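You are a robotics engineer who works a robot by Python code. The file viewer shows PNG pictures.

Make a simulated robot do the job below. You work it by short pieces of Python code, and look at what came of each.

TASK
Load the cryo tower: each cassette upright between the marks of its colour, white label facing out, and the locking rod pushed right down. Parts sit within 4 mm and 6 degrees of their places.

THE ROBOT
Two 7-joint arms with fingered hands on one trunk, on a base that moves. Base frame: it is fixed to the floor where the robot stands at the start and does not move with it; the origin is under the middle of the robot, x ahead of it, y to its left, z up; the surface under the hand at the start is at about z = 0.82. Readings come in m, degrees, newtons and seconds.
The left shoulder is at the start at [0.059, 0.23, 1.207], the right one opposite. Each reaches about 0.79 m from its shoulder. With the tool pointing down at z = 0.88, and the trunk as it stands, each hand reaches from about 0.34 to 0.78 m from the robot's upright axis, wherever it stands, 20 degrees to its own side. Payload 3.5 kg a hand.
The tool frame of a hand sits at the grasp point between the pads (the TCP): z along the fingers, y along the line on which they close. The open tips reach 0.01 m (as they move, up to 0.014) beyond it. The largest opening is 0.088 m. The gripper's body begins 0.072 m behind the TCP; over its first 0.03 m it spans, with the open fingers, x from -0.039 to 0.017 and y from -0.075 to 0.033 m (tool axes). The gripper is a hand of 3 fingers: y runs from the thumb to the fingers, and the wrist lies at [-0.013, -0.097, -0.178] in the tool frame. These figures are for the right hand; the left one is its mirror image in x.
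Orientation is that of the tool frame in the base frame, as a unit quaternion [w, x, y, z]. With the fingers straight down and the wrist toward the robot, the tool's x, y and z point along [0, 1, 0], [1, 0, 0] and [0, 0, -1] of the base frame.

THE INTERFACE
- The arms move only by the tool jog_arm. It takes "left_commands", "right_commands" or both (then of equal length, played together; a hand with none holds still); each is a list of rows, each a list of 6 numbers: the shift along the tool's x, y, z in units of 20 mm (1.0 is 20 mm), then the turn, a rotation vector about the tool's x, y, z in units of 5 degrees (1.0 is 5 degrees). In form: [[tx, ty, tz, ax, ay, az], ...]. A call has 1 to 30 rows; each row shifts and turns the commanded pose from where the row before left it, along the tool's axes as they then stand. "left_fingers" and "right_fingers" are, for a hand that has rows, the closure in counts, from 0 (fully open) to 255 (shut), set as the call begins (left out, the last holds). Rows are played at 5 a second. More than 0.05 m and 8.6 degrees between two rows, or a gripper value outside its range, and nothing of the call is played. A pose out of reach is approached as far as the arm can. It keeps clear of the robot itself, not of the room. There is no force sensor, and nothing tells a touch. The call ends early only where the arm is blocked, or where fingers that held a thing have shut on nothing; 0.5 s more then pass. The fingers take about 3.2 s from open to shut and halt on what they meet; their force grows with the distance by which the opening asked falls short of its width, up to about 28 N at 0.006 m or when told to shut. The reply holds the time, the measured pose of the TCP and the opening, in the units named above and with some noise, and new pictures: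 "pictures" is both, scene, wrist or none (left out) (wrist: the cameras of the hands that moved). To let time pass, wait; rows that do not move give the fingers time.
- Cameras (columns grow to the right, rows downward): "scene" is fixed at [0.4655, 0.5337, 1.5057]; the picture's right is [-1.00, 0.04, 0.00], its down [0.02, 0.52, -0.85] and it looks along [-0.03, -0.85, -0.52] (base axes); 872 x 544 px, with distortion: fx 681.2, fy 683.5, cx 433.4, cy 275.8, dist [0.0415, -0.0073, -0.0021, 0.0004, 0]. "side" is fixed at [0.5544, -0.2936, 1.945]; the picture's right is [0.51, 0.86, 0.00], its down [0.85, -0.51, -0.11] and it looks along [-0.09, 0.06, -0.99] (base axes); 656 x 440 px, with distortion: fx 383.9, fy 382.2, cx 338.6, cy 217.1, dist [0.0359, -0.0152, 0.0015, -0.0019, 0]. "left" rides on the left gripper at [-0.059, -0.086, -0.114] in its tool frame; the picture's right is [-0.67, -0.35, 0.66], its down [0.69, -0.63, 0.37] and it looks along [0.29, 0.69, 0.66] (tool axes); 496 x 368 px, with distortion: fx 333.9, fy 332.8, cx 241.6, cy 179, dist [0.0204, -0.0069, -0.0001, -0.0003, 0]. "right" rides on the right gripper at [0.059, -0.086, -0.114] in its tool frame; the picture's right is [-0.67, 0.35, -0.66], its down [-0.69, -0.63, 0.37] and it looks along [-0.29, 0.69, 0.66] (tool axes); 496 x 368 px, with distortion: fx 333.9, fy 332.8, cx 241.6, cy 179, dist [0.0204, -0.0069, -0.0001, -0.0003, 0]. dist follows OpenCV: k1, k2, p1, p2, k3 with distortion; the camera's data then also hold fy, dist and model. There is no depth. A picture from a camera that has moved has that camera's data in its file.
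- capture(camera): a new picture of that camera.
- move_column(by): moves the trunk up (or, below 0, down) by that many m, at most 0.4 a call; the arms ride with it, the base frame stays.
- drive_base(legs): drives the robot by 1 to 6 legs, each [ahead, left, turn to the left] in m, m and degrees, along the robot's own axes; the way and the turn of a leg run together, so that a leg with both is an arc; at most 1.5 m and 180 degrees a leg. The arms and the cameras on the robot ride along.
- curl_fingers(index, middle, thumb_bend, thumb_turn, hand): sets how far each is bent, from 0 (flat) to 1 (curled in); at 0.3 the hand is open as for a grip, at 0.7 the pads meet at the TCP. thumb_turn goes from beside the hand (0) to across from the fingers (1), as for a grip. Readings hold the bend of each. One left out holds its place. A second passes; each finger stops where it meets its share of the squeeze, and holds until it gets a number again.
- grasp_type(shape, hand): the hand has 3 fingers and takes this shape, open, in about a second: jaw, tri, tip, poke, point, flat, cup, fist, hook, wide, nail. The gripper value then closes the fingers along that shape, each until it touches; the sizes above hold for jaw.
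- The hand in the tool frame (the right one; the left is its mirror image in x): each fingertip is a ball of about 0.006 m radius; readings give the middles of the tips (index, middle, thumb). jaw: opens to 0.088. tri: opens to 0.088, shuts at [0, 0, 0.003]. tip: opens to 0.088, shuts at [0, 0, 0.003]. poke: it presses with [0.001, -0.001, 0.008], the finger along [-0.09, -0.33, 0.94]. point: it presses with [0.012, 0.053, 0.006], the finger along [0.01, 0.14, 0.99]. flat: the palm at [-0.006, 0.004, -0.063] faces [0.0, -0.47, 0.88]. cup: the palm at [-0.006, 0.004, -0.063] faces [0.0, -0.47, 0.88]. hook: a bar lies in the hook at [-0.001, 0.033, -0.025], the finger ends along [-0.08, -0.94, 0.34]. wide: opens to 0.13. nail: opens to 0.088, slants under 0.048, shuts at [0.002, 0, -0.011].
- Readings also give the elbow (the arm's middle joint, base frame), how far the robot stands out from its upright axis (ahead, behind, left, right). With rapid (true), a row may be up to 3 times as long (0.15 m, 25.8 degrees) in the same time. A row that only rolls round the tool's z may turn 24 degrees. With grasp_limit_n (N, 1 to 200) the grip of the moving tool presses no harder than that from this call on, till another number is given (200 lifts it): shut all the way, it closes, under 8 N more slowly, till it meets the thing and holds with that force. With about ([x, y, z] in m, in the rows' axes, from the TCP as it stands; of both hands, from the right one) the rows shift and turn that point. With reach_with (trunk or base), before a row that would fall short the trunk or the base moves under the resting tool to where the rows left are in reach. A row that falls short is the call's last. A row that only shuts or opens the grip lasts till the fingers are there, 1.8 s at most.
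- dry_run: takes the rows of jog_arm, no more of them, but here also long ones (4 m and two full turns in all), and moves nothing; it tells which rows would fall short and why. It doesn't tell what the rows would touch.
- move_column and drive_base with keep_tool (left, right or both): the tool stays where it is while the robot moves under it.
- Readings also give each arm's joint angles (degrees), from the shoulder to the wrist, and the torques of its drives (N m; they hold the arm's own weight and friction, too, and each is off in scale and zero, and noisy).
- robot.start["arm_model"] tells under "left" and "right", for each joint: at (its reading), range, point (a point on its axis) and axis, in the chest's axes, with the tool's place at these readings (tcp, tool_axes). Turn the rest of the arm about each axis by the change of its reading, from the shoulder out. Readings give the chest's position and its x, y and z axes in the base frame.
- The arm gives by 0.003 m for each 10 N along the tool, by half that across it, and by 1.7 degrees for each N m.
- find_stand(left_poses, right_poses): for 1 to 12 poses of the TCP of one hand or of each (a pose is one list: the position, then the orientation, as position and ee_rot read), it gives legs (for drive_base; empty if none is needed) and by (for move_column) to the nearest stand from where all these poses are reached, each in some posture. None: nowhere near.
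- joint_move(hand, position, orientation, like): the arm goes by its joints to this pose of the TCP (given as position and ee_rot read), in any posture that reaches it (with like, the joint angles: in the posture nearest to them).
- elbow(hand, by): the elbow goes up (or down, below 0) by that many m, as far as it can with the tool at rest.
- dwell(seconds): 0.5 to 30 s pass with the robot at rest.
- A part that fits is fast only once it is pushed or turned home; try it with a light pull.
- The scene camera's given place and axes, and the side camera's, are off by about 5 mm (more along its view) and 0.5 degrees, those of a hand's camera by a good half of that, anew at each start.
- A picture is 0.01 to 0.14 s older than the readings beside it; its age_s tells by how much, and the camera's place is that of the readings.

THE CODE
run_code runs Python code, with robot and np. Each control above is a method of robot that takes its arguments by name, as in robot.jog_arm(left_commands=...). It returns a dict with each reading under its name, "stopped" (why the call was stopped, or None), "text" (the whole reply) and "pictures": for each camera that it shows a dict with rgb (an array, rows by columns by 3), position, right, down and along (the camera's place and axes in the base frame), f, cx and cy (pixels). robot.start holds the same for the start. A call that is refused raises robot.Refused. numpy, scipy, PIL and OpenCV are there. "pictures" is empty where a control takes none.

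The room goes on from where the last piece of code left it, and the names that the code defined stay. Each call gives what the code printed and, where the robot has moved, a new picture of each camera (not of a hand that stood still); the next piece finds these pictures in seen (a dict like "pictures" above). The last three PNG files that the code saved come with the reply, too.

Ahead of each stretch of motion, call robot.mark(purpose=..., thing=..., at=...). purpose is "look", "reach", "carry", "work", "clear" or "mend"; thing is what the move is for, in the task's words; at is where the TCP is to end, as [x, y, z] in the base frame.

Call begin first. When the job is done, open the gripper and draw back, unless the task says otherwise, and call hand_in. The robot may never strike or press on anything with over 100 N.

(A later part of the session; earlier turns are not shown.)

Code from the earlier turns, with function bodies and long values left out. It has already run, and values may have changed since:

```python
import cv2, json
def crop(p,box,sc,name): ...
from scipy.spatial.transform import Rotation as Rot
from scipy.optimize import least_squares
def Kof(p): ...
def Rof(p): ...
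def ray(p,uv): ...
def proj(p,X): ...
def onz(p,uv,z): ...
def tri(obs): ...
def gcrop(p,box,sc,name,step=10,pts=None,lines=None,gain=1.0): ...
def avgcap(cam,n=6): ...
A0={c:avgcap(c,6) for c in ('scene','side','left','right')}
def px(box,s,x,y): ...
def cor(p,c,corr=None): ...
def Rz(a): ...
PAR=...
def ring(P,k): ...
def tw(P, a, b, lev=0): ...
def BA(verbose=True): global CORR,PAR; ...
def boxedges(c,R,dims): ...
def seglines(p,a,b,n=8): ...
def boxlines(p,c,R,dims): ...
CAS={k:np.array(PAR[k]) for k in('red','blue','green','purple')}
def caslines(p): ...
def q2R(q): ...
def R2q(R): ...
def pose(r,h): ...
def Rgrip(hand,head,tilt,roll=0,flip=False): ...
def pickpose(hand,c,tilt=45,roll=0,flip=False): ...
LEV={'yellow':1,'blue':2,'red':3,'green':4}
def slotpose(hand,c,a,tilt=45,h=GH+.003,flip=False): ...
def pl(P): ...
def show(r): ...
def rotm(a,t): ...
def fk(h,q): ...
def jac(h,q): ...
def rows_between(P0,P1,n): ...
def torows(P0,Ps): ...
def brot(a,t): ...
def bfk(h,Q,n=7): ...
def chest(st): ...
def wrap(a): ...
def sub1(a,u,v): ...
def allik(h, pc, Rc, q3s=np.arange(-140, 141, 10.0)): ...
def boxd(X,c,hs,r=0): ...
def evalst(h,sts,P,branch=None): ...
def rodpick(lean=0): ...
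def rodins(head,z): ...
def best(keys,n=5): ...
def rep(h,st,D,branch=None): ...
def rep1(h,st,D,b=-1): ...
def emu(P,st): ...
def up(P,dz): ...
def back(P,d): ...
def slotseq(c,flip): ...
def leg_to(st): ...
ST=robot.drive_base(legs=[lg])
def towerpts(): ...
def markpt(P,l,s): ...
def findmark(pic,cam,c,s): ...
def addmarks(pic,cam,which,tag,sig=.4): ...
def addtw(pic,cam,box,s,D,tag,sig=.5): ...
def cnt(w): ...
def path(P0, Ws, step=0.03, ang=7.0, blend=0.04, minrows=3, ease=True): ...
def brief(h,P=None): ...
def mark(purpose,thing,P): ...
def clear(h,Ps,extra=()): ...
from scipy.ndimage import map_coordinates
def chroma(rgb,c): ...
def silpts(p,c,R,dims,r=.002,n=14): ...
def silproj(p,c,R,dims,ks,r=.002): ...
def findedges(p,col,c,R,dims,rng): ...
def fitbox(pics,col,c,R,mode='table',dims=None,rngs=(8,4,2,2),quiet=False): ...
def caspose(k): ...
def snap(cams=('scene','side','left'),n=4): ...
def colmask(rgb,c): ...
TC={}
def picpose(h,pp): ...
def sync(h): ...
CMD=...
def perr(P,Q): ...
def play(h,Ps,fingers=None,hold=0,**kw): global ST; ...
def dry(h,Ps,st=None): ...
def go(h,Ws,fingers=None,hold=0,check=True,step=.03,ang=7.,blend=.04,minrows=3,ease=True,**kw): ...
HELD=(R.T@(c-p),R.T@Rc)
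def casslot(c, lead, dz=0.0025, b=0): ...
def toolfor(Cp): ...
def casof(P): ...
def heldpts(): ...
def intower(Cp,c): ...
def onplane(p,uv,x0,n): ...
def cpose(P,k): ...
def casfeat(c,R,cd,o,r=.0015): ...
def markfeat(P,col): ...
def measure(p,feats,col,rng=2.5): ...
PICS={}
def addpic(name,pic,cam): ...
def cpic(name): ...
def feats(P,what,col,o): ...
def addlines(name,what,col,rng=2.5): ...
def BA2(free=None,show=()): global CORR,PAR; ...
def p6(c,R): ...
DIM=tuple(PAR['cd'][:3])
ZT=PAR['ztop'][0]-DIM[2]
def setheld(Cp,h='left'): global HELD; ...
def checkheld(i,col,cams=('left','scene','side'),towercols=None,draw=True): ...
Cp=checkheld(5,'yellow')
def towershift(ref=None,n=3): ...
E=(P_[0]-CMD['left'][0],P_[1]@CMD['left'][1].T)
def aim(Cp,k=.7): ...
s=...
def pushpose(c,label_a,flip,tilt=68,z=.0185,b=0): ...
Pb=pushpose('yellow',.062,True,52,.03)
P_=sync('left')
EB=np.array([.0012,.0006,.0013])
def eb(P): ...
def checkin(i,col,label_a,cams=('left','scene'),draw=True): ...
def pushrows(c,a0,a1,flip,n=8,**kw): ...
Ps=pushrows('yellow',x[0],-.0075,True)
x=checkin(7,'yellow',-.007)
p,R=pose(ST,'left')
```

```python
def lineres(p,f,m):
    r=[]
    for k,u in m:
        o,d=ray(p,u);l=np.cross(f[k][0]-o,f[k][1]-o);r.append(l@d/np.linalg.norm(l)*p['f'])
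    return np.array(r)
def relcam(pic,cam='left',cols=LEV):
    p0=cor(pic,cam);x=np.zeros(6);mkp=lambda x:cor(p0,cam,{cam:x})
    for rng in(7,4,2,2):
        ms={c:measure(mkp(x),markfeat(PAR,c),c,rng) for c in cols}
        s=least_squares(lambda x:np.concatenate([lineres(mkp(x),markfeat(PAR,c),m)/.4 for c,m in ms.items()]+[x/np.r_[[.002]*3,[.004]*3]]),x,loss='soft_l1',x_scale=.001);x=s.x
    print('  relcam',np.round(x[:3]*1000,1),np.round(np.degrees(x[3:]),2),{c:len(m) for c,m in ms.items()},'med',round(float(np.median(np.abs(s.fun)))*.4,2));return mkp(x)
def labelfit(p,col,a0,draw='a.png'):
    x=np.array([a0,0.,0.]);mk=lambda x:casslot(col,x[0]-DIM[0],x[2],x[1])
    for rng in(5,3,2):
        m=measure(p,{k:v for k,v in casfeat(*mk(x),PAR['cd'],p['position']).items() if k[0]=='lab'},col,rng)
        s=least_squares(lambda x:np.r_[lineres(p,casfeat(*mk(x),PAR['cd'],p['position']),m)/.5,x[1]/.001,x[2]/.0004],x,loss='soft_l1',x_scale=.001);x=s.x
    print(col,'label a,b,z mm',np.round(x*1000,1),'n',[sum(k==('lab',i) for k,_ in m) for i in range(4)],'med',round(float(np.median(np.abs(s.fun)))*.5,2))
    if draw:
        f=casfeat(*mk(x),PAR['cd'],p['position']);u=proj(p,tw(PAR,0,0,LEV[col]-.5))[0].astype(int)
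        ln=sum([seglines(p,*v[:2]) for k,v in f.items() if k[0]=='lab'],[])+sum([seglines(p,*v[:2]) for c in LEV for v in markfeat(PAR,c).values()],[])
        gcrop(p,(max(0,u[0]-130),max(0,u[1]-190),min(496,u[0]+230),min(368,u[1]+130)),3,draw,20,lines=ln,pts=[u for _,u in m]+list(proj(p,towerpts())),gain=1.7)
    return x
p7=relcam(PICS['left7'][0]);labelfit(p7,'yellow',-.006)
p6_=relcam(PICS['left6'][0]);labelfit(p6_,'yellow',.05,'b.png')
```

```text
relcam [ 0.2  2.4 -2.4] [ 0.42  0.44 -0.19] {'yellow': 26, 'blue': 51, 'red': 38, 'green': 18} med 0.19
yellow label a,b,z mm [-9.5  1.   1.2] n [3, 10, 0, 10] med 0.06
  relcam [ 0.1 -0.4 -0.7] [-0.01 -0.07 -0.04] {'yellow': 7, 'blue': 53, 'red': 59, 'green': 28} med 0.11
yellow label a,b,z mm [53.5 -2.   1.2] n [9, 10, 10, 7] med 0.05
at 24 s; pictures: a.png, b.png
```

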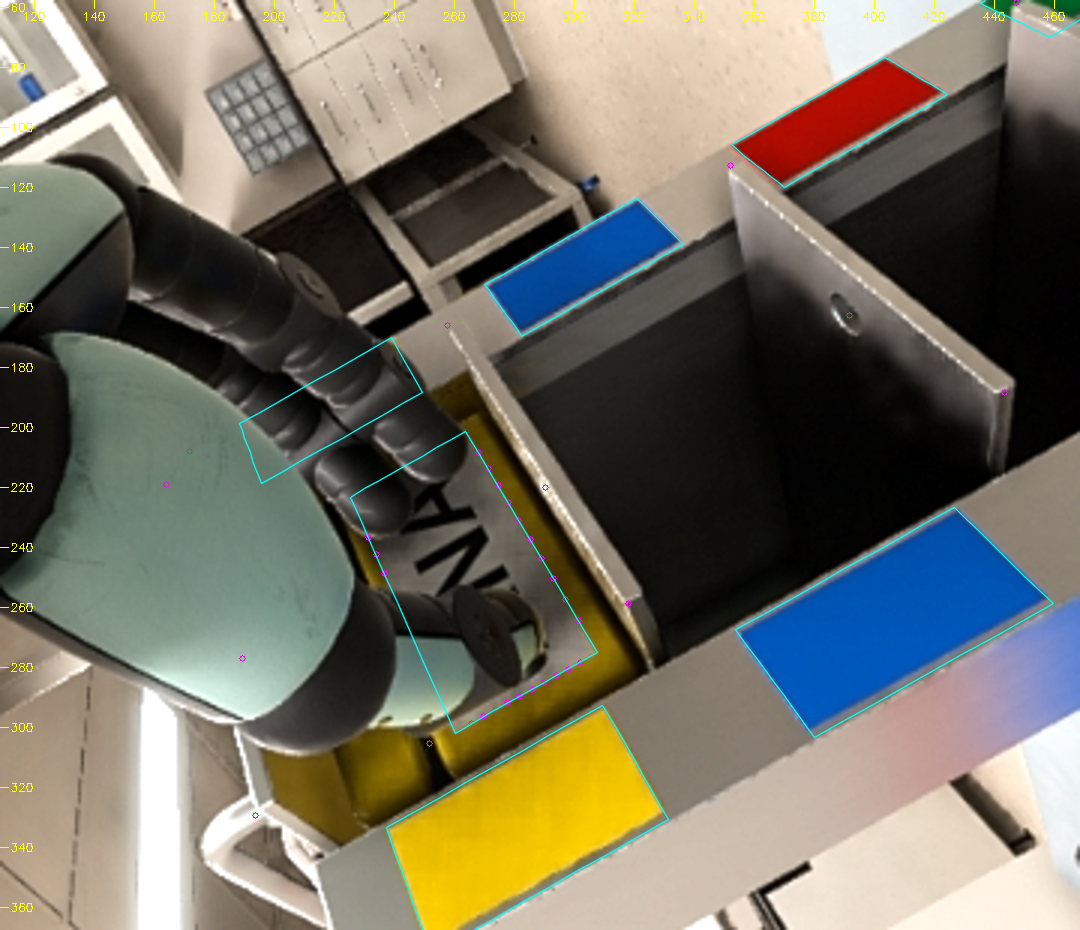

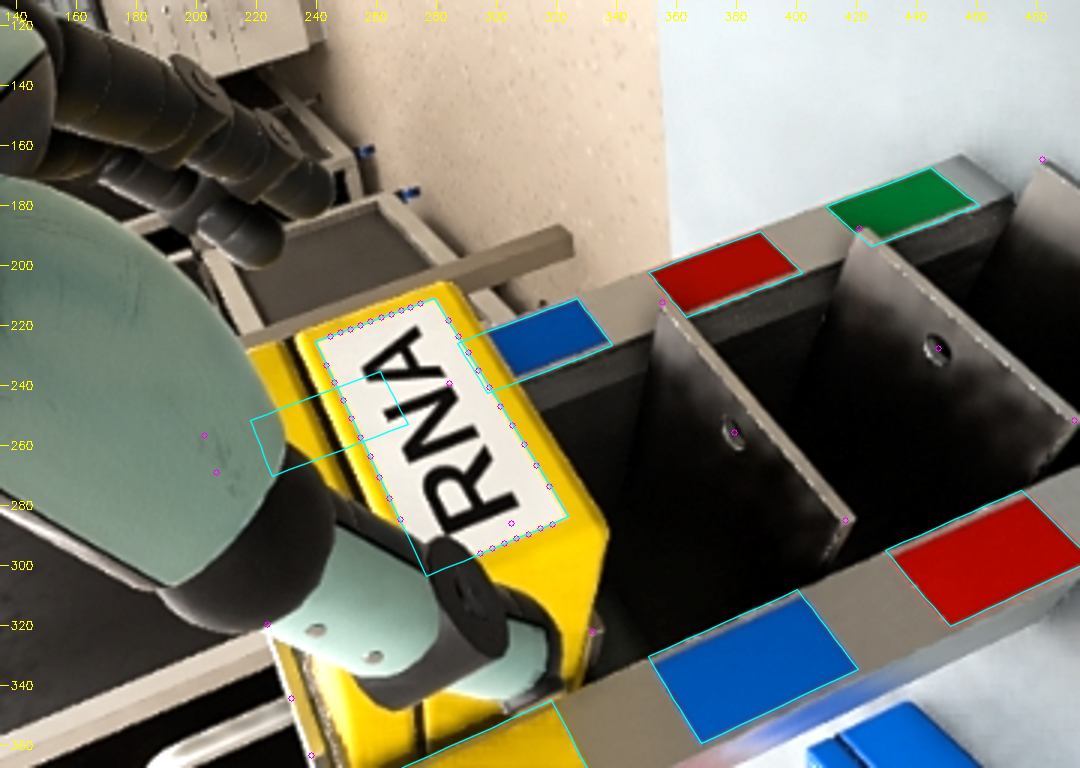

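```python
GA,GH=DIM[0]/2-.032,DIM[2]-.017
def refit(col,cams=('scene','side'),n=3):
    A,C=snap(cams,n);c,R,d,ed=fitbox([C[k] for k in cams],col,*caspose(col),quiet=True);x=np.array([c[0],c[1],Rot.from_matrix(R).as_euler('ZYX',degrees=True)[0]])
    mk=lambda x:(np.array([x[0],x[1],ZT+DIM[2]/2]),Rz(x[2]))
    for rng in(4,2):
        ms={k:measure(C[k],casfeat(*mk(x),PAR['cd'],C[k]['position']),col,rng) for k in cams}
        s=least_squares(lambda x:np.concatenate([lineres(C[k],casfeat(*mk(x),PAR['cd'],C[k]['position']),ms[k])/(1.5 if k=='left' else .5) for k in cams]),x,loss='soft_l1',x_scale=[.001,.001,1]);x=s.x
    print(col,'was',CAS[col],'now',x,{k:len(m) for k,m in ms.items()},round(float(np.median(np.abs(s.fun))),2));return x
CAS['green']=refit('green')
Pg=pickpose('left','green',flip=True);Pp=eb(up(back(Pg,.015),.03))
Pb=eb(pushpose('yellow',.045,True))
Ws=[Pb,(np.array([.335,-.15,.97]),Rgrip('left',-25,55,0,True)),Pp]
Ps=path(CMD['left'],Ws,step=.04,blend=[.025,.06]);print(len(Ps),clear('left',Ps[2:]))
mark('reach','green cassette',Pg)
go('left',Ws,step=.04,blend=[.025,.06],fingers=cnt(.075))
xg=refit('green',('scene','side','left'));towershift()
```

```text
green was [  0.5645  -0.0836 151.266 ] now [  0.5642  -0.083  151.458 ] {'scene': 50, 'side': 26} 0.27
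13 {'tower': (0.036, 0, [0.0, 0.05, 0.0]), 'green': (0.02, 10, [0.0, 0.05, 0.0])}
t=26.9 stop=None p=[ 0.53   -0.0631  0.8894] w=0.0749 q=[76.5, 51.3, -92.5, 52.5, -20.6, 37.4, 27.0] el=[0.254, 0.2256, 1.1442] base=[-0.1979, 0.0007, -25.2] chest z=1.1796 err mm=[ 0.5  2.3 -0.2] deg=[-0.18  0.39 -0.15]
  tips [[-0.0046, 0.0438, 0.0042], [0.0097, 0.0433, 0.0033], [-0.0001, -0.0443, 0.002]] bend [0.36, 0.36, 0.36, 0.98] tq [14.14, 7.19, 3.8, -0.02, 0.34, 0.19, 0.02]
sync left [ 0.5314 -0.0627  0.8895] moved [1.4 0.4 0.1]
  settled err [ 2.   2.7 -0.2] mm [-0.27  0.13 -0.12] deg
green was [  0.5642  -0.083  151.458 ] now [  0.564   -0.0837 152.2055] {'scene': 41, 'side': 20, 'left': 102} 0.38
  tower shift px [[-0.42, -0.27, 0.99], [-0.59, -0.92, 0.99]]
at 27 s; pictures: scene, left, side
```

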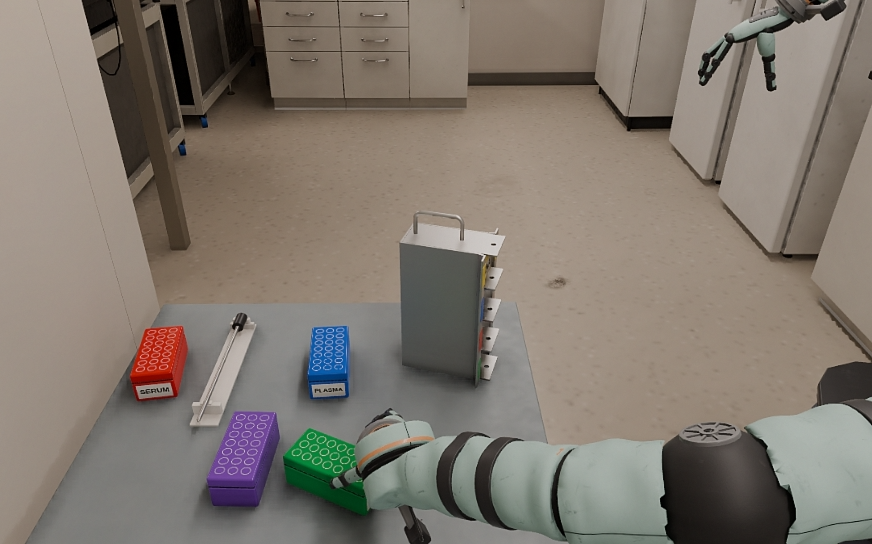

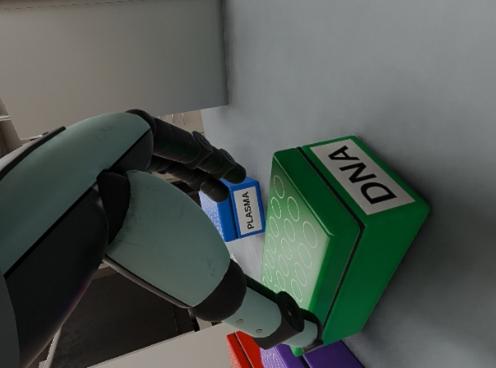

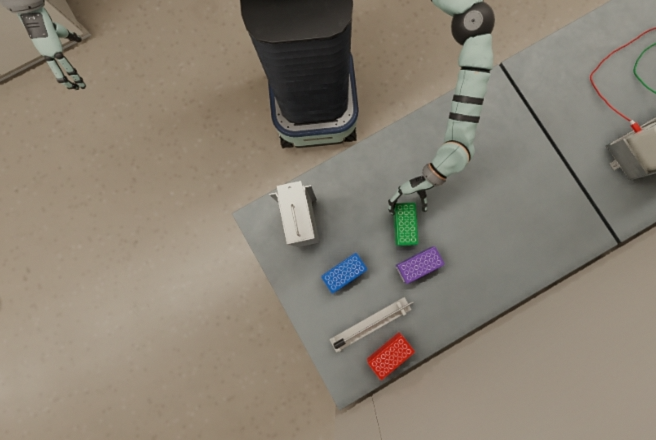

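```python
CAS['green']=np.array([.5642,-.0835,151.6]);EB=np.array([.0012,.0012,.001])
def ty(P,d): return P[0]+P[1][:,1]*d,P[1]
Pg=ty(pickpose('left','green',flip=True),.0015)
go('left',[eb(Pg)],step=.016)
play('left',[],fingers=255,hold=1)
xg=refit('green',('scene','side','left'))
setheld((np.array([xg[0],xg[1],ZT+DIM[2]/2]),Rz(xg[2])));print(HELD[0])
Pre=eb(toolfor(casslot('green',.022,.005)));P0_=CMD['left']
Ws=[(P0_[0]+[-.012,.006,.035],P0_[1]),(np.array([.27,-.14,.885]),Pre[1]),(Pre[0]+[-.015,.02,.015],Pre[1]),Pre]
g_=CAS.pop('green')
Ps=path(CMD['left'],Ws,step=.035,blend=[.02,.07,.02]);print(len(Ps),clear('left',Ps,heldpts()),dry('left',Ps+[eb(toolfor(casslot('green',-.065))),pushpose('green',.06,True,60),pushpose('green',-.007,True,60)]))
```

```text
t=27.9 stop=None p=[ 0.5363 -0.0722  0.8502] w=0.0749 q=[72.5, 42.7, -89.9, 38.4, -20.8, 43.2, 20.5] el=[0.2484, 0.1893, 1.1071] base=[-0.1979, 0.0006, -25.2] chest z=1.1796 err mm=[-1.7  0.7  0.9] deg=[-0.35  0.17 -0.34]
  tips [[-0.0046, 0.0438, 0.0042], [0.0097, 0.0433, 0.0033], [-0.0001, -0.0443, 0.002]] bend [0.36, 0.36, 0.36, 0.98] tq [14.79, 7.06, 3.34, -0.22, 0.4, 0.21, 0.05]
sync left [ 0.5391 -0.0711  0.8501] moved [ 2.8  1.1 -0.1]
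  settled err [1.1 1.8 0.8] mm [-0.2   0.26 -0.21] deg
t=30.0 stop=None p=[ 0.5364 -0.0726  0.8504] w=0.0453 q=[72.7, 42.9, -90.2, 39.2, -20.7, 42.0, 21.5] el=[0.2483, 0.1905, 1.1079] base=[-0.1979, 0.0006, -25.2] chest z=1.1796 err mm=[-1.6  0.3  1.1] deg=[-0.08  0.19  0.29]
  tips [[-0.0044, 0.0315, 0.0029], [0.0109, 0.0325, 0.003], [-0.0001, -0.031, 0.0027]] bend [0.46, 0.46, 0.55, 0.99] tq [14.86, 7.66, 3.6, -0.5, 0.34, 0.15, 0.12]
sync left [ 0.539  -0.0726  0.8503] moved [ 2.6 -0.  -0.1]
  settled err [1.  0.3 1. ] mm [-0.11  0.16  0.24] deg
green was [  0.5642  -0.0835 151.6   ] now [  0.5645  -0.0837 152.1495] {'scene': 39, 'side': 20, 'left': 44} 0.27
[ 0.0146 -0.0022  0.0246]
15 {'tower': (0.01, 14, [0.03970215397857712, -0.03113534036509916, 0.08365859807014919]), 'table': (0.006, 14, [0.03970215397857712, -0.03113534036509916, 0.08365859807014919]), 'purple': (0.032, 0, [0.03970215397857712, -0.03113534036509916, 0.08365859807014919])} every row is in reach
at 30 s; pictures: scene, left, side
```

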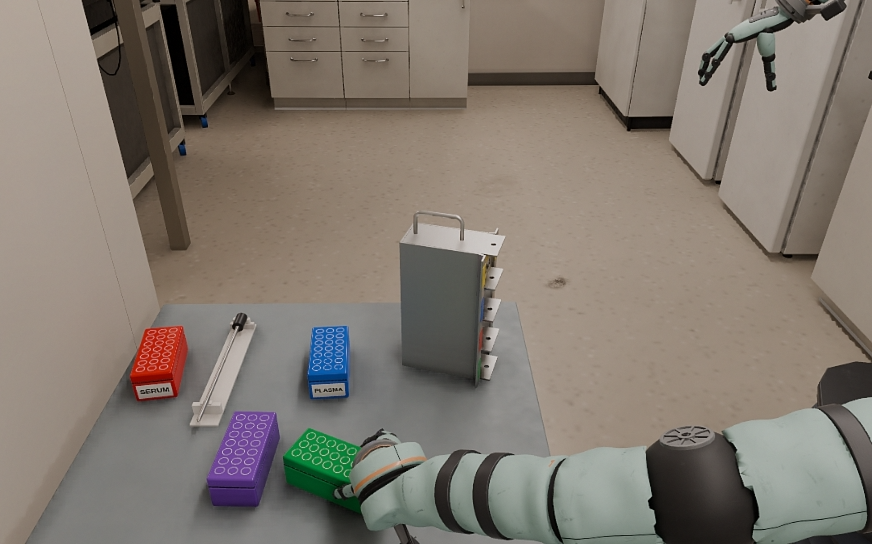

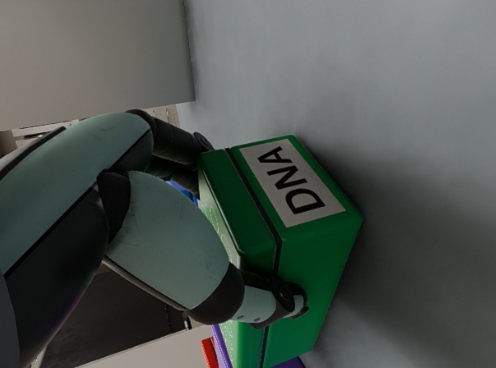

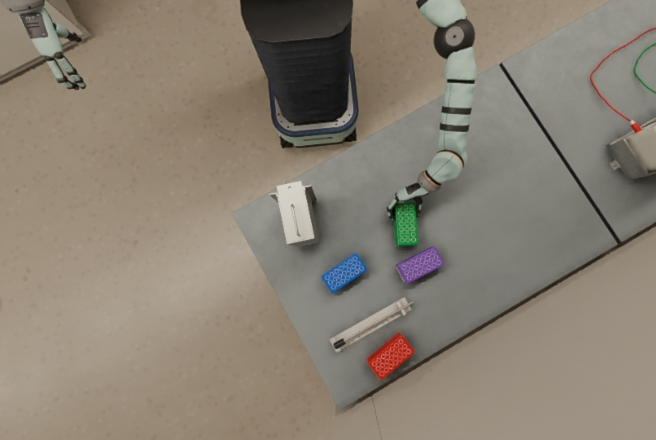

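```python
TW0=PAR['tower'].copy()
def twfeat(v,cam):
    P=dict(PAR);P['tower']=v;d=P['tdim'];Rt=Rz(v[2]);f={}
    f['back']=(tw(P,-d[2],-d[3]),tw(P,-d[2],d[3]),-Rt[:,0]);f['L']=(tw(P,-d[2],-d[3]),tw(P,-.015,-d[3]),-Rt[:,1]);f['R']=(tw(P,-d[2],d[3]),tw(P,-.015,d[3]),Rt[:,1])
    f['front']=(tw(P,d[0],-d[1]),tw(P,d[0],d[1]),Rt[:,0])
    if cam=='scene':
        f['vert']=(tw(P,-d[2],-d[3]),tw(P,-d[2],-d[3],3),-Rt[:,0]);f['f1']=(tw(P,d[0],-d[1],1),tw(P,d[0],d[1],1),Rt[:,0])
    return f
def edgeoff(p,f,rng):
    out=[];rgb=p['rgb'].astype(float);t=np.arange(-rng-2,rng+2.01,.25)
    for k,(a,b,m) in f.items():
        X=a+(b-a)*np.linspace(.1,.9,16 if k in('L','R') else 8)[:,None];U=proj(p,X);tt=proj(p,X+(b-a)*.01)-U;nn=np.stack([tt[:,1],-tt[:,0]],1);nn/=np.linalg.norm(nn,axis=1,keepdims=True)
        for u,v in zip(U,nn):
            tg=np.array([-v[1],v[0]]);pr=np.mean([np.stack([map_coordinates(rgb[...,i],(u+t[:,None]*v+o*tg)[:,::-1].T,order=1) for i in range(3)],1) for o in(-1,0,1)],0)
            g=np.linalg.norm(pr[11:-5]-pr[5:-11],axis=1);j=int(np.argmax(g));lo,hi=max(0,j-4),min(len(g),j+5);w=np.maximum(g[lo:hi]-.6*g[j],0)
            out.append((k,u+v*(w@t[8+lo:8+hi]/w.sum())))
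    return out
REFE={}
for c_ in('scene','side'):
    p=cor(A0[c_],c_);REFE[c_]=lineres(p,twfeat(TW0,c_),edgeoff(p,twfeat(TW0,c_),1.5))
def towerfit(C,update=True):
    x=PAR['tower'].copy()
    for rng in(2.5,1.5):
        ms={c:edgeoff(C[c],twfeat(x,c),rng) for c in REFE}
        s=least_squares(lambda x:np.concatenate([lineres(C[c],twfeat(x,c),ms[c])-REFE[c] for c in REFE]),x,loss='cauchy',f_scale=.25,x_scale=[.001,.001,1]);x=s.x
    print('  tower',x,'from start mm/deg',np.round((x-TW0)*[1000,1000,1],2),'med',round(float(np.median(np.abs(s.fun))),2))
    if update: PAR['tower']=x
    return x
def checkheld(col,draw=True):
    A,C=snap();towerfit(C);C['left']=relcam(A['left']);Cp=casof(pose(ST,'left'));print(' predicted',end='');intower(Cp,col);x=p6(*Cp);x0=x.copy();mk=lambda x:cpose({'v':x},'v')
    for rng in(8,4,2,2):
        ms={k:measure(C[k],casfeat(*mk(x),PAR['cd'],C[k]['position']),col,rng if k=='left' else min(rng,4)) for k in C}
        s=least_squares(lambda x:np.concatenate([lineres(C[k],casfeat(*mk(x),PAR['cd'],C[k]['position']),ms[k])/(.9 if k=='left' else .4) for k in C]+[(x-x0)/[.01,.01,.01,5,5,5]]),x,loss='soft_l1',x_scale=[.001]*3+[1]*3);x=s.x
    print(' ',{k:len(m) for k,m in ms.items()},round(float(np.median(np.abs(s.fun))),2));print(' measured ',end='');intower(mk(x),col)
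    if draw:
        for c_,nm_ in(('scene','a.png'),('side','b.png')):
            p=C[c_];u=proj(p,tw(PAR,.05,0,LEV[col]-.5))[0].astype(int);w=(80,50) if c_=='scene' else (35,45)
            gcrop(p,(u[0]-w[0],u[1]-w[1],u[0]+w[0],u[1]+w[1]),7 if c_=='scene' else 9,nm_,20,lines=boxlines(p,*mk(x),DIM),pts=proj(p,towerpts()),gain=1.3)
    globals()['LASTC']=C
    return mk(x)
A,C=snap();towerfit(C)
def sag(deg):
    global HELD
    M=Rot.from_rotvec(-np.radians(deg)*HELD[1][:,1]).as_matrix();HELD=(M@HELD[0],M@HELD[1])
sag(1.5)
Pre=eb(toolfor(casslot('green',.021,.005)))
Ws=[(P0_[0]+[-.012,.006,.035],P0_[1]),(np.array([.27,-.14,.885]),Pre[1]),(Pre[0]+[-.008,.03,.015],Pre[1]),Pre]
mark('carry','green cassette',toolfor(casslot('green',-.065)))
go('left',Ws,step=.035,blend=[.02,.07,.02])
Cp=checkheld('green')
```

```text
tower [  0.3465  -0.3125 161.2928] from start mm/deg [ 0.12 -2.27  0.97] med 0.08
t=33.4 stop=None p=[ 0.2419 -0.2794  0.8595] w=0.0452 q=[88.3, 26.3, -104.8, 95.5, 18.6, -48.6, 55.8] el=[0.2364, 0.0855, 1.1503] base=[-0.1979, 0.0007, -25.2] chest z=1.1774 err mm=[-0.1  1.5  2.9] deg=[-0.24  0.05 -0.2 ]
  tips [[-0.0044, 0.0315, 0.0029], [0.0091, 0.0312, 0.0027], [0.0017, -0.0318, 0.0039]] bend [0.46, 0.46, 0.55, 1.0] tq [12.93, 4.52, 5.51, 1.4, -0.38, -0.09, 0.02]
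sync left [ 0.2438 -0.2791  0.859 ] moved [ 1.9  0.3 -0.5]
  settled err [1.8 1.8 2.5] mm [-0.14  0.21 -0.24] deg
  tower [  0.3465  -0.3125 161.2913] from start mm/deg [ 0.12 -2.28  0.97] med 0.08
  relcam [ 0.7  0.4 -0.8] [-0.03 -0.05 -0.19] {'yellow': 0, 'blue': 27, 'red': 13, 'green': 0} med 0.09
 predicted  lead(a,b,z) mm [20.7 -0.3  6.2] label end [139.9  -0.8   6.5] ypr [-0.24 -0.15  0.2 ]
  {'scene': 31, 'side': 15, 'left': 92} 0.29
 measured   lead(a,b,z) mm [20.4  1.5  8. ] label end [139.6   0.3   6.3] ypr [-0.59  0.84 -0.4 ]
at 33 s; pictures: scene, left, side, a.png, b.png
```

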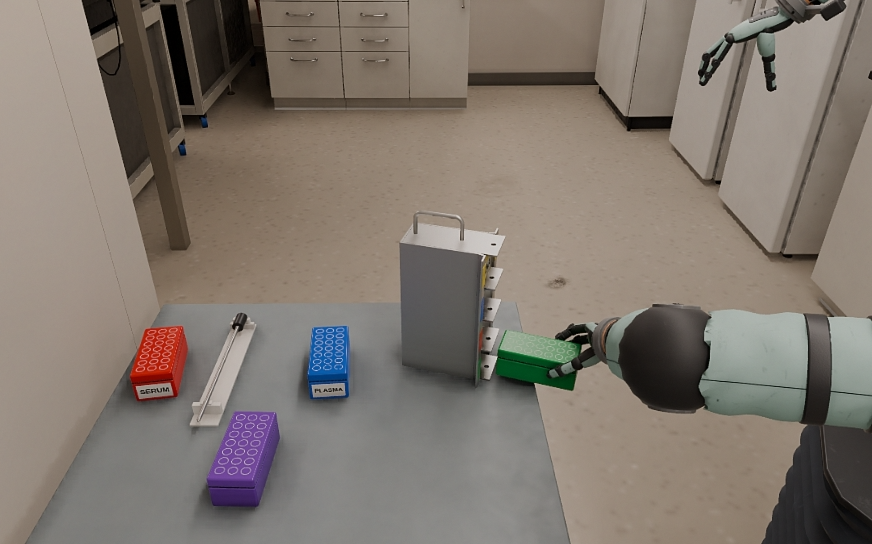

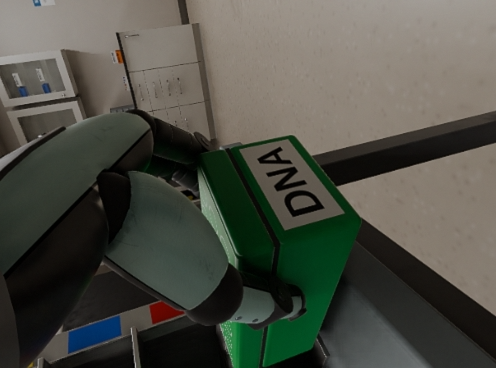

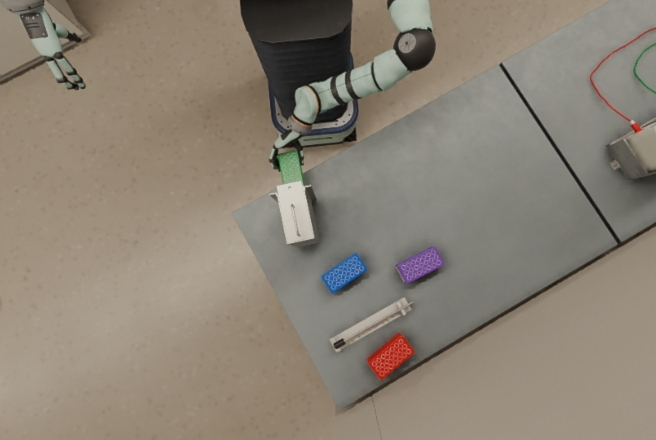

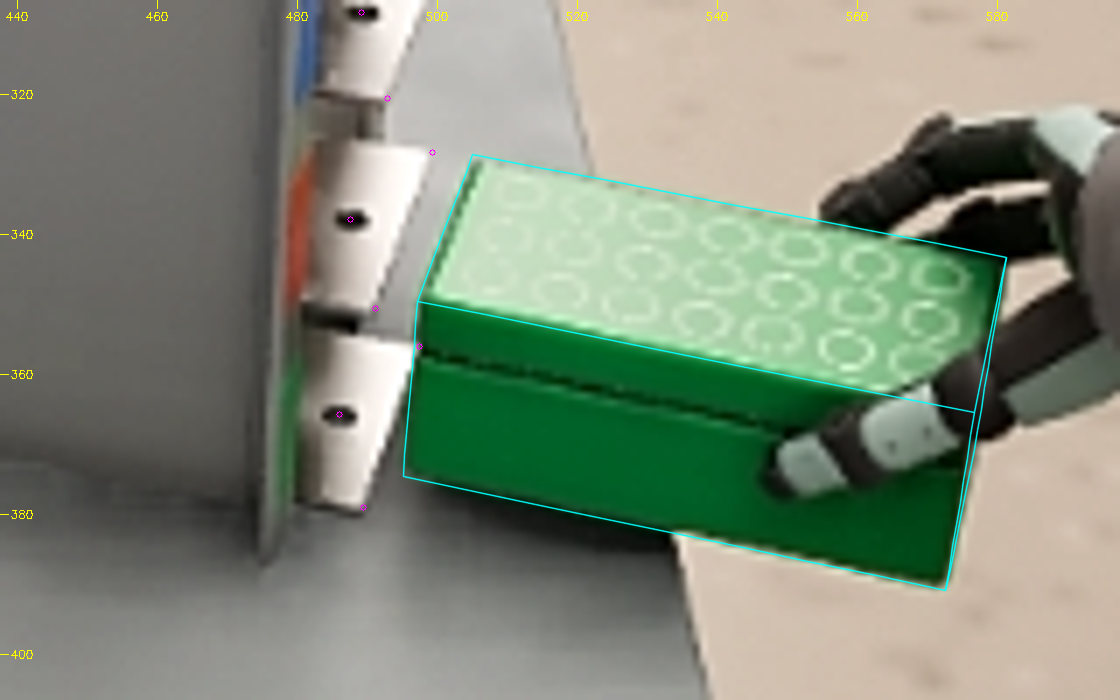

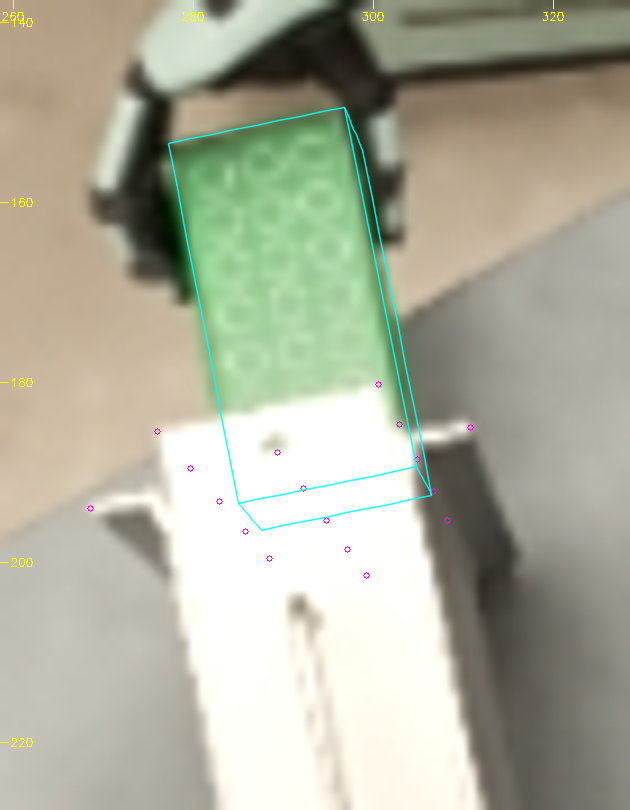

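```python
setheld(Cp);EB=np.array([.0014,.0008,.0017])
go('left',[eb(toolfor(casslot('green',.0165,.003)))],step=.006,ang=1.5,minrows=2)
Cp=checkheld('green')
```

```text
t=34.1 stop=None p=[ 0.2468 -0.2803  0.8555] w=0.0452 q=[87.6, 26.4, -104.5, 94.2, 18.1, -47.0, 55.8] el=[0.2393, 0.0828, 1.1447] base=[-0.1979, 0.0006, -25.2] chest z=1.1774 err mm=[-0.1  0.2  1.9] deg=[-0.22  0.16 -0.1 ]
  tips [[-0.0044, 0.0315, 0.0029], [0.0091, 0.0312, 0.0027], [-0.0004, -0.0317, 0.0033]] bend [0.46, 0.46, 0.55, 1.0] tq [13.16, 4.59, 5.58, 1.8, -0.4, -0.06, 0.04]
sync left [ 0.2488 -0.2797  0.8559] moved [2.  0.6 0.4]
  settled err [1.9 0.8 2.4] mm [-0.14  0.21 -0.13] deg
  tower [  0.3465  -0.3125 161.307 ] from start mm/deg [ 0.12 -2.29  0.98] med 0.08
  relcam [ 0.4  0.  -0.4] [-0.   -0.07 -0.58] {'yellow': 0, 'blue': 25, 'red': 15, 'green': 0} med 0.13
 predicted  lead(a,b,z) mm [16.1  0.2  3.4] label end [135.3  -0.1   3.7] ypr [-0.15 -0.15  0.2 ]
  {'scene': 29, 'side': 13, 'left': 93} 0.36
 measured   lead(a,b,z) mm [16.9  0.2  2. ] label end [136.1   1.1   3.7] ypr [ 0.43 -0.81  1.15]
at 34 s; pictures: scene, left, side, a.png, b.png
```

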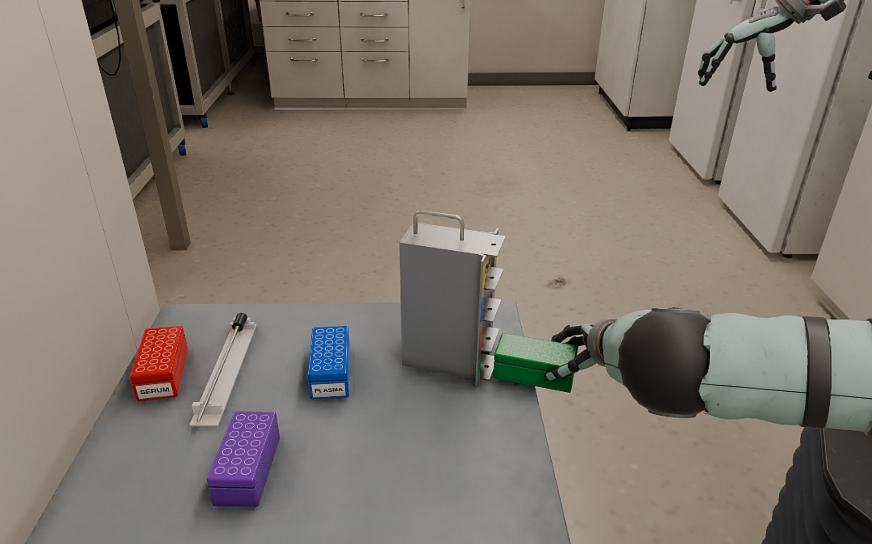

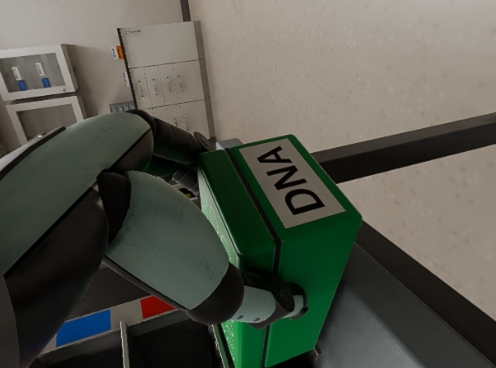

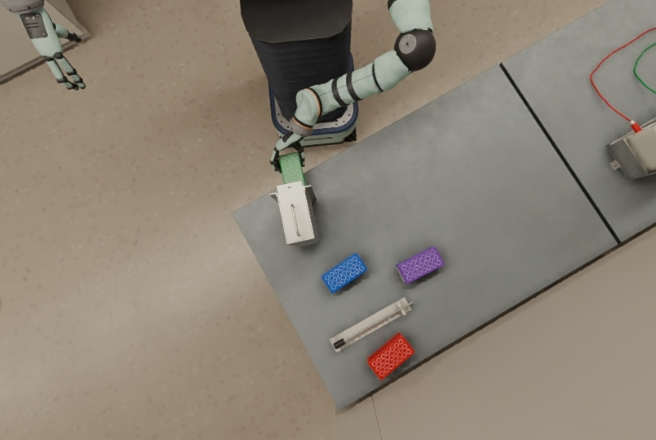

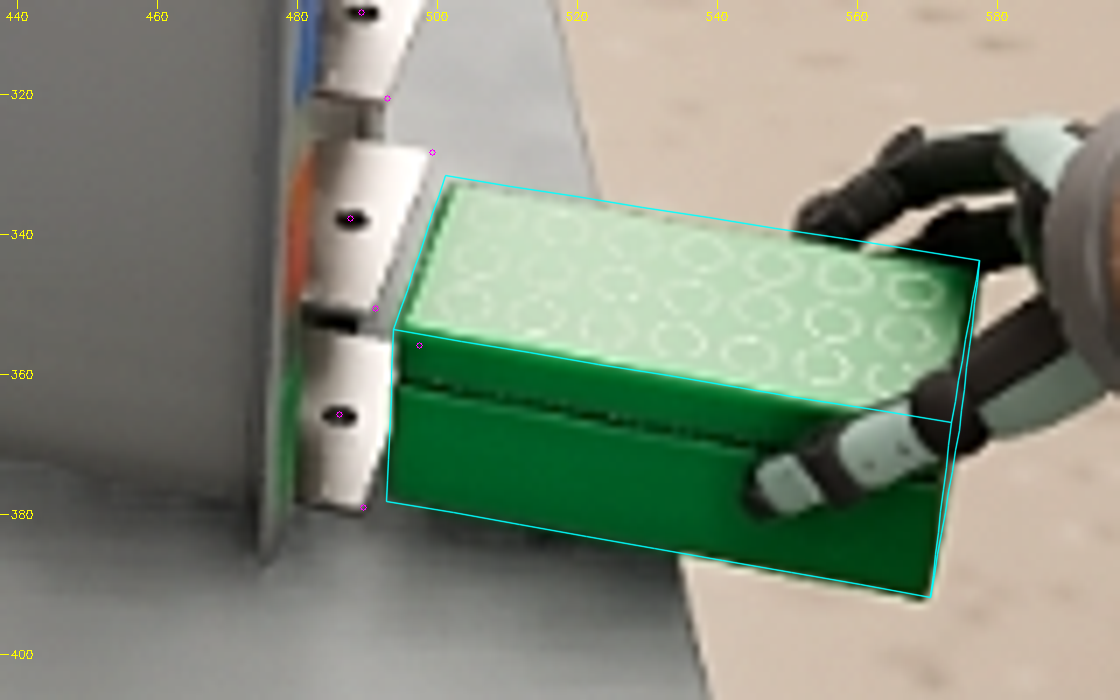

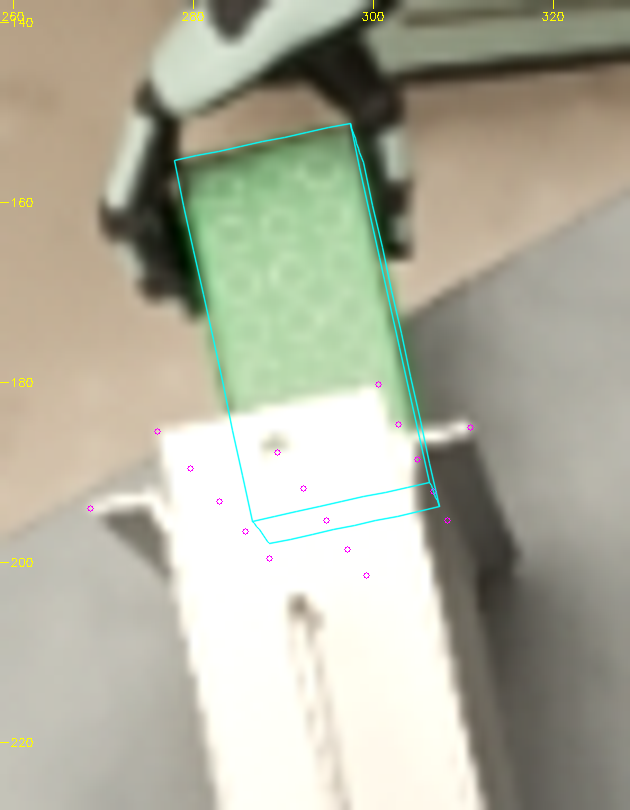

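```python
def mixp(A,B,s): return A[0]+(B[0]-A[0])*s,A[1]@Rot.from_rotvec(Rot.from_matrix(A[1].T@B[1]).as_rotvec()*s).as_matrix()
setheld(mixp(casof(pose(ST,'left')),Cp,.45))
def slidein(col,z=.003,end=-.064):
    ref=avgcap('scene',3)
    play('left',[eb(toolfor(casslot(col,l,z))) for l in(.014,.010,.005,-.001,-.007)]);s=towershift(ref)
    if np.abs(s[0,:2]).max()>.6: return False
    ls=-.007+(end+.007)*np.array([.09,.21,.35,.5,.65,.8,.92,1])
    play('left',[eb(toolfor(casslot(col,l,zz))) for l,zz in zip(ls,np.linspace(z,.002,8))]);s=towershift(ref)
    return np.abs(s[0,:2]).max()<.6
mark('carry','green cassette',toolfor(casslot('green',-.064)))
print(slidein('green'))
Cp=checkheld('green')
for tl in(58,62,68): print(tl,clear('left',[pushpose('green',-.007,True,tl,b=-.008)]),pushpose('green',-.007,True,tl,b=-.008)[0]+pushpose('green',-.007,True,tl)[1]@[-.065,-.093,-.122])
```

```text
t=35.6 stop=None p=[ 0.2698 -0.2865  0.8555] w=0.0452 q=[88.5, 25.7, -105.1, 89.3, 18.3, -41.9, 53.4] el=[0.2359, 0.0805, 1.1473] base=[-0.1979, 0.0006, -25.2] chest z=1.1774 err mm=[0.4 1.5 1.8] deg=[ 0.1  -0.    0.22]
  tips [[-0.0044, 0.0315, 0.0029], [0.0091, 0.0312, 0.0027], [-0.0004, -0.0317, 0.0033]] bend [0.46, 0.46, 0.55, 1.0] tq [13.0, 3.4, 4.74, 1.28, -0.34, -0.13, 0.0]
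sync left [ 0.2706 -0.2867  0.8546] moved [ 0.8 -0.2 -0.9]
  settled err [1.2 1.2 0.8] mm [0.14 0.09 0.19] deg
  tower shift px [[-0.02, 0.02, 1.0], [-0.02, -0.02, 1.0]]
t=37.6 stop=None p=[ 0.324  -0.3069  0.8533] w=0.0452 q=[90.4, 22.4, -108.0, 74.4, 16.9, -27.4, 50.2] el=[0.2319, 0.0629, 1.1537] base=[-0.1979, 0.0006, -25.2] chest z=1.1776 err mm=[ 0.6 -0.7  0.6] deg=[ 0.1  -0.    0.22]
  tips [[-0.0044, 0.0315, 0.0029], [0.0091, 0.0312, 0.0027], [-0.0004, -0.0317, 0.0033]] bend [0.46, 0.46, 0.55, 1.0] tq [14.73, 5.11, 4.9, -0.27, -0.16, 0.09, 0.0]
sync left [ 0.3241 -0.3072  0.8543] moved [ 0.1 -0.3  1. ]
  settled err [ 0.7 -1.   1.5] mm [0.1  0.08 0.09] deg
  tower shift px [[-0.02, 0.01, 1.0], [-0.03, 0.02, 1.0]]
True
  tower [  0.3465  -0.3125 161.3187] from start mm/deg [ 0.1 -2.3  1. ] med 0.08
  relcam [ 0.4  1.3 -0.8] [0.03 0.29 0.25] {'yellow': 0, 'blue': 0, 'red': 1, 'green': 33} med 0.14
 predicted  lead(a,b,z) mm [-63.9   1.7   1.7] label end [55.3  1.9  1.9] ypr [ 0.08 -0.11 -0.07]
  {'scene': 10, 'side': 0, 'left': 75} 0.32
 measured   lead(a,b,z) mm [-64.2  -0.6  -0.3] label end [55.   1.   1.5] ypr [ 0.75 -0.84 -0.67]
58 {'tower': (-0.004, 0, [0.0, 0.05, 0.0]), 'table': (0.009, 0, [0.0, 0.05, 0.0])} [ 0.2422 -0.1706  0.8493]
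62 {'tower': (-0.004, 0, [0.0, 0.05, 0.0]), 'table': (0.009, 0, [0.0, 0.05, 0.0])} [ 0.2423 -0.1706  0.8396]
68 {'tower': (-0.005, 0, [0.0, 0.05, 0.0]), 'table': (0.009, 0, [0.0, 0.05, 0.0])} [ 0.2438 -0.1711  0.8252]
at 38 s; pictures: scene, left, side, a.png, b.png
```

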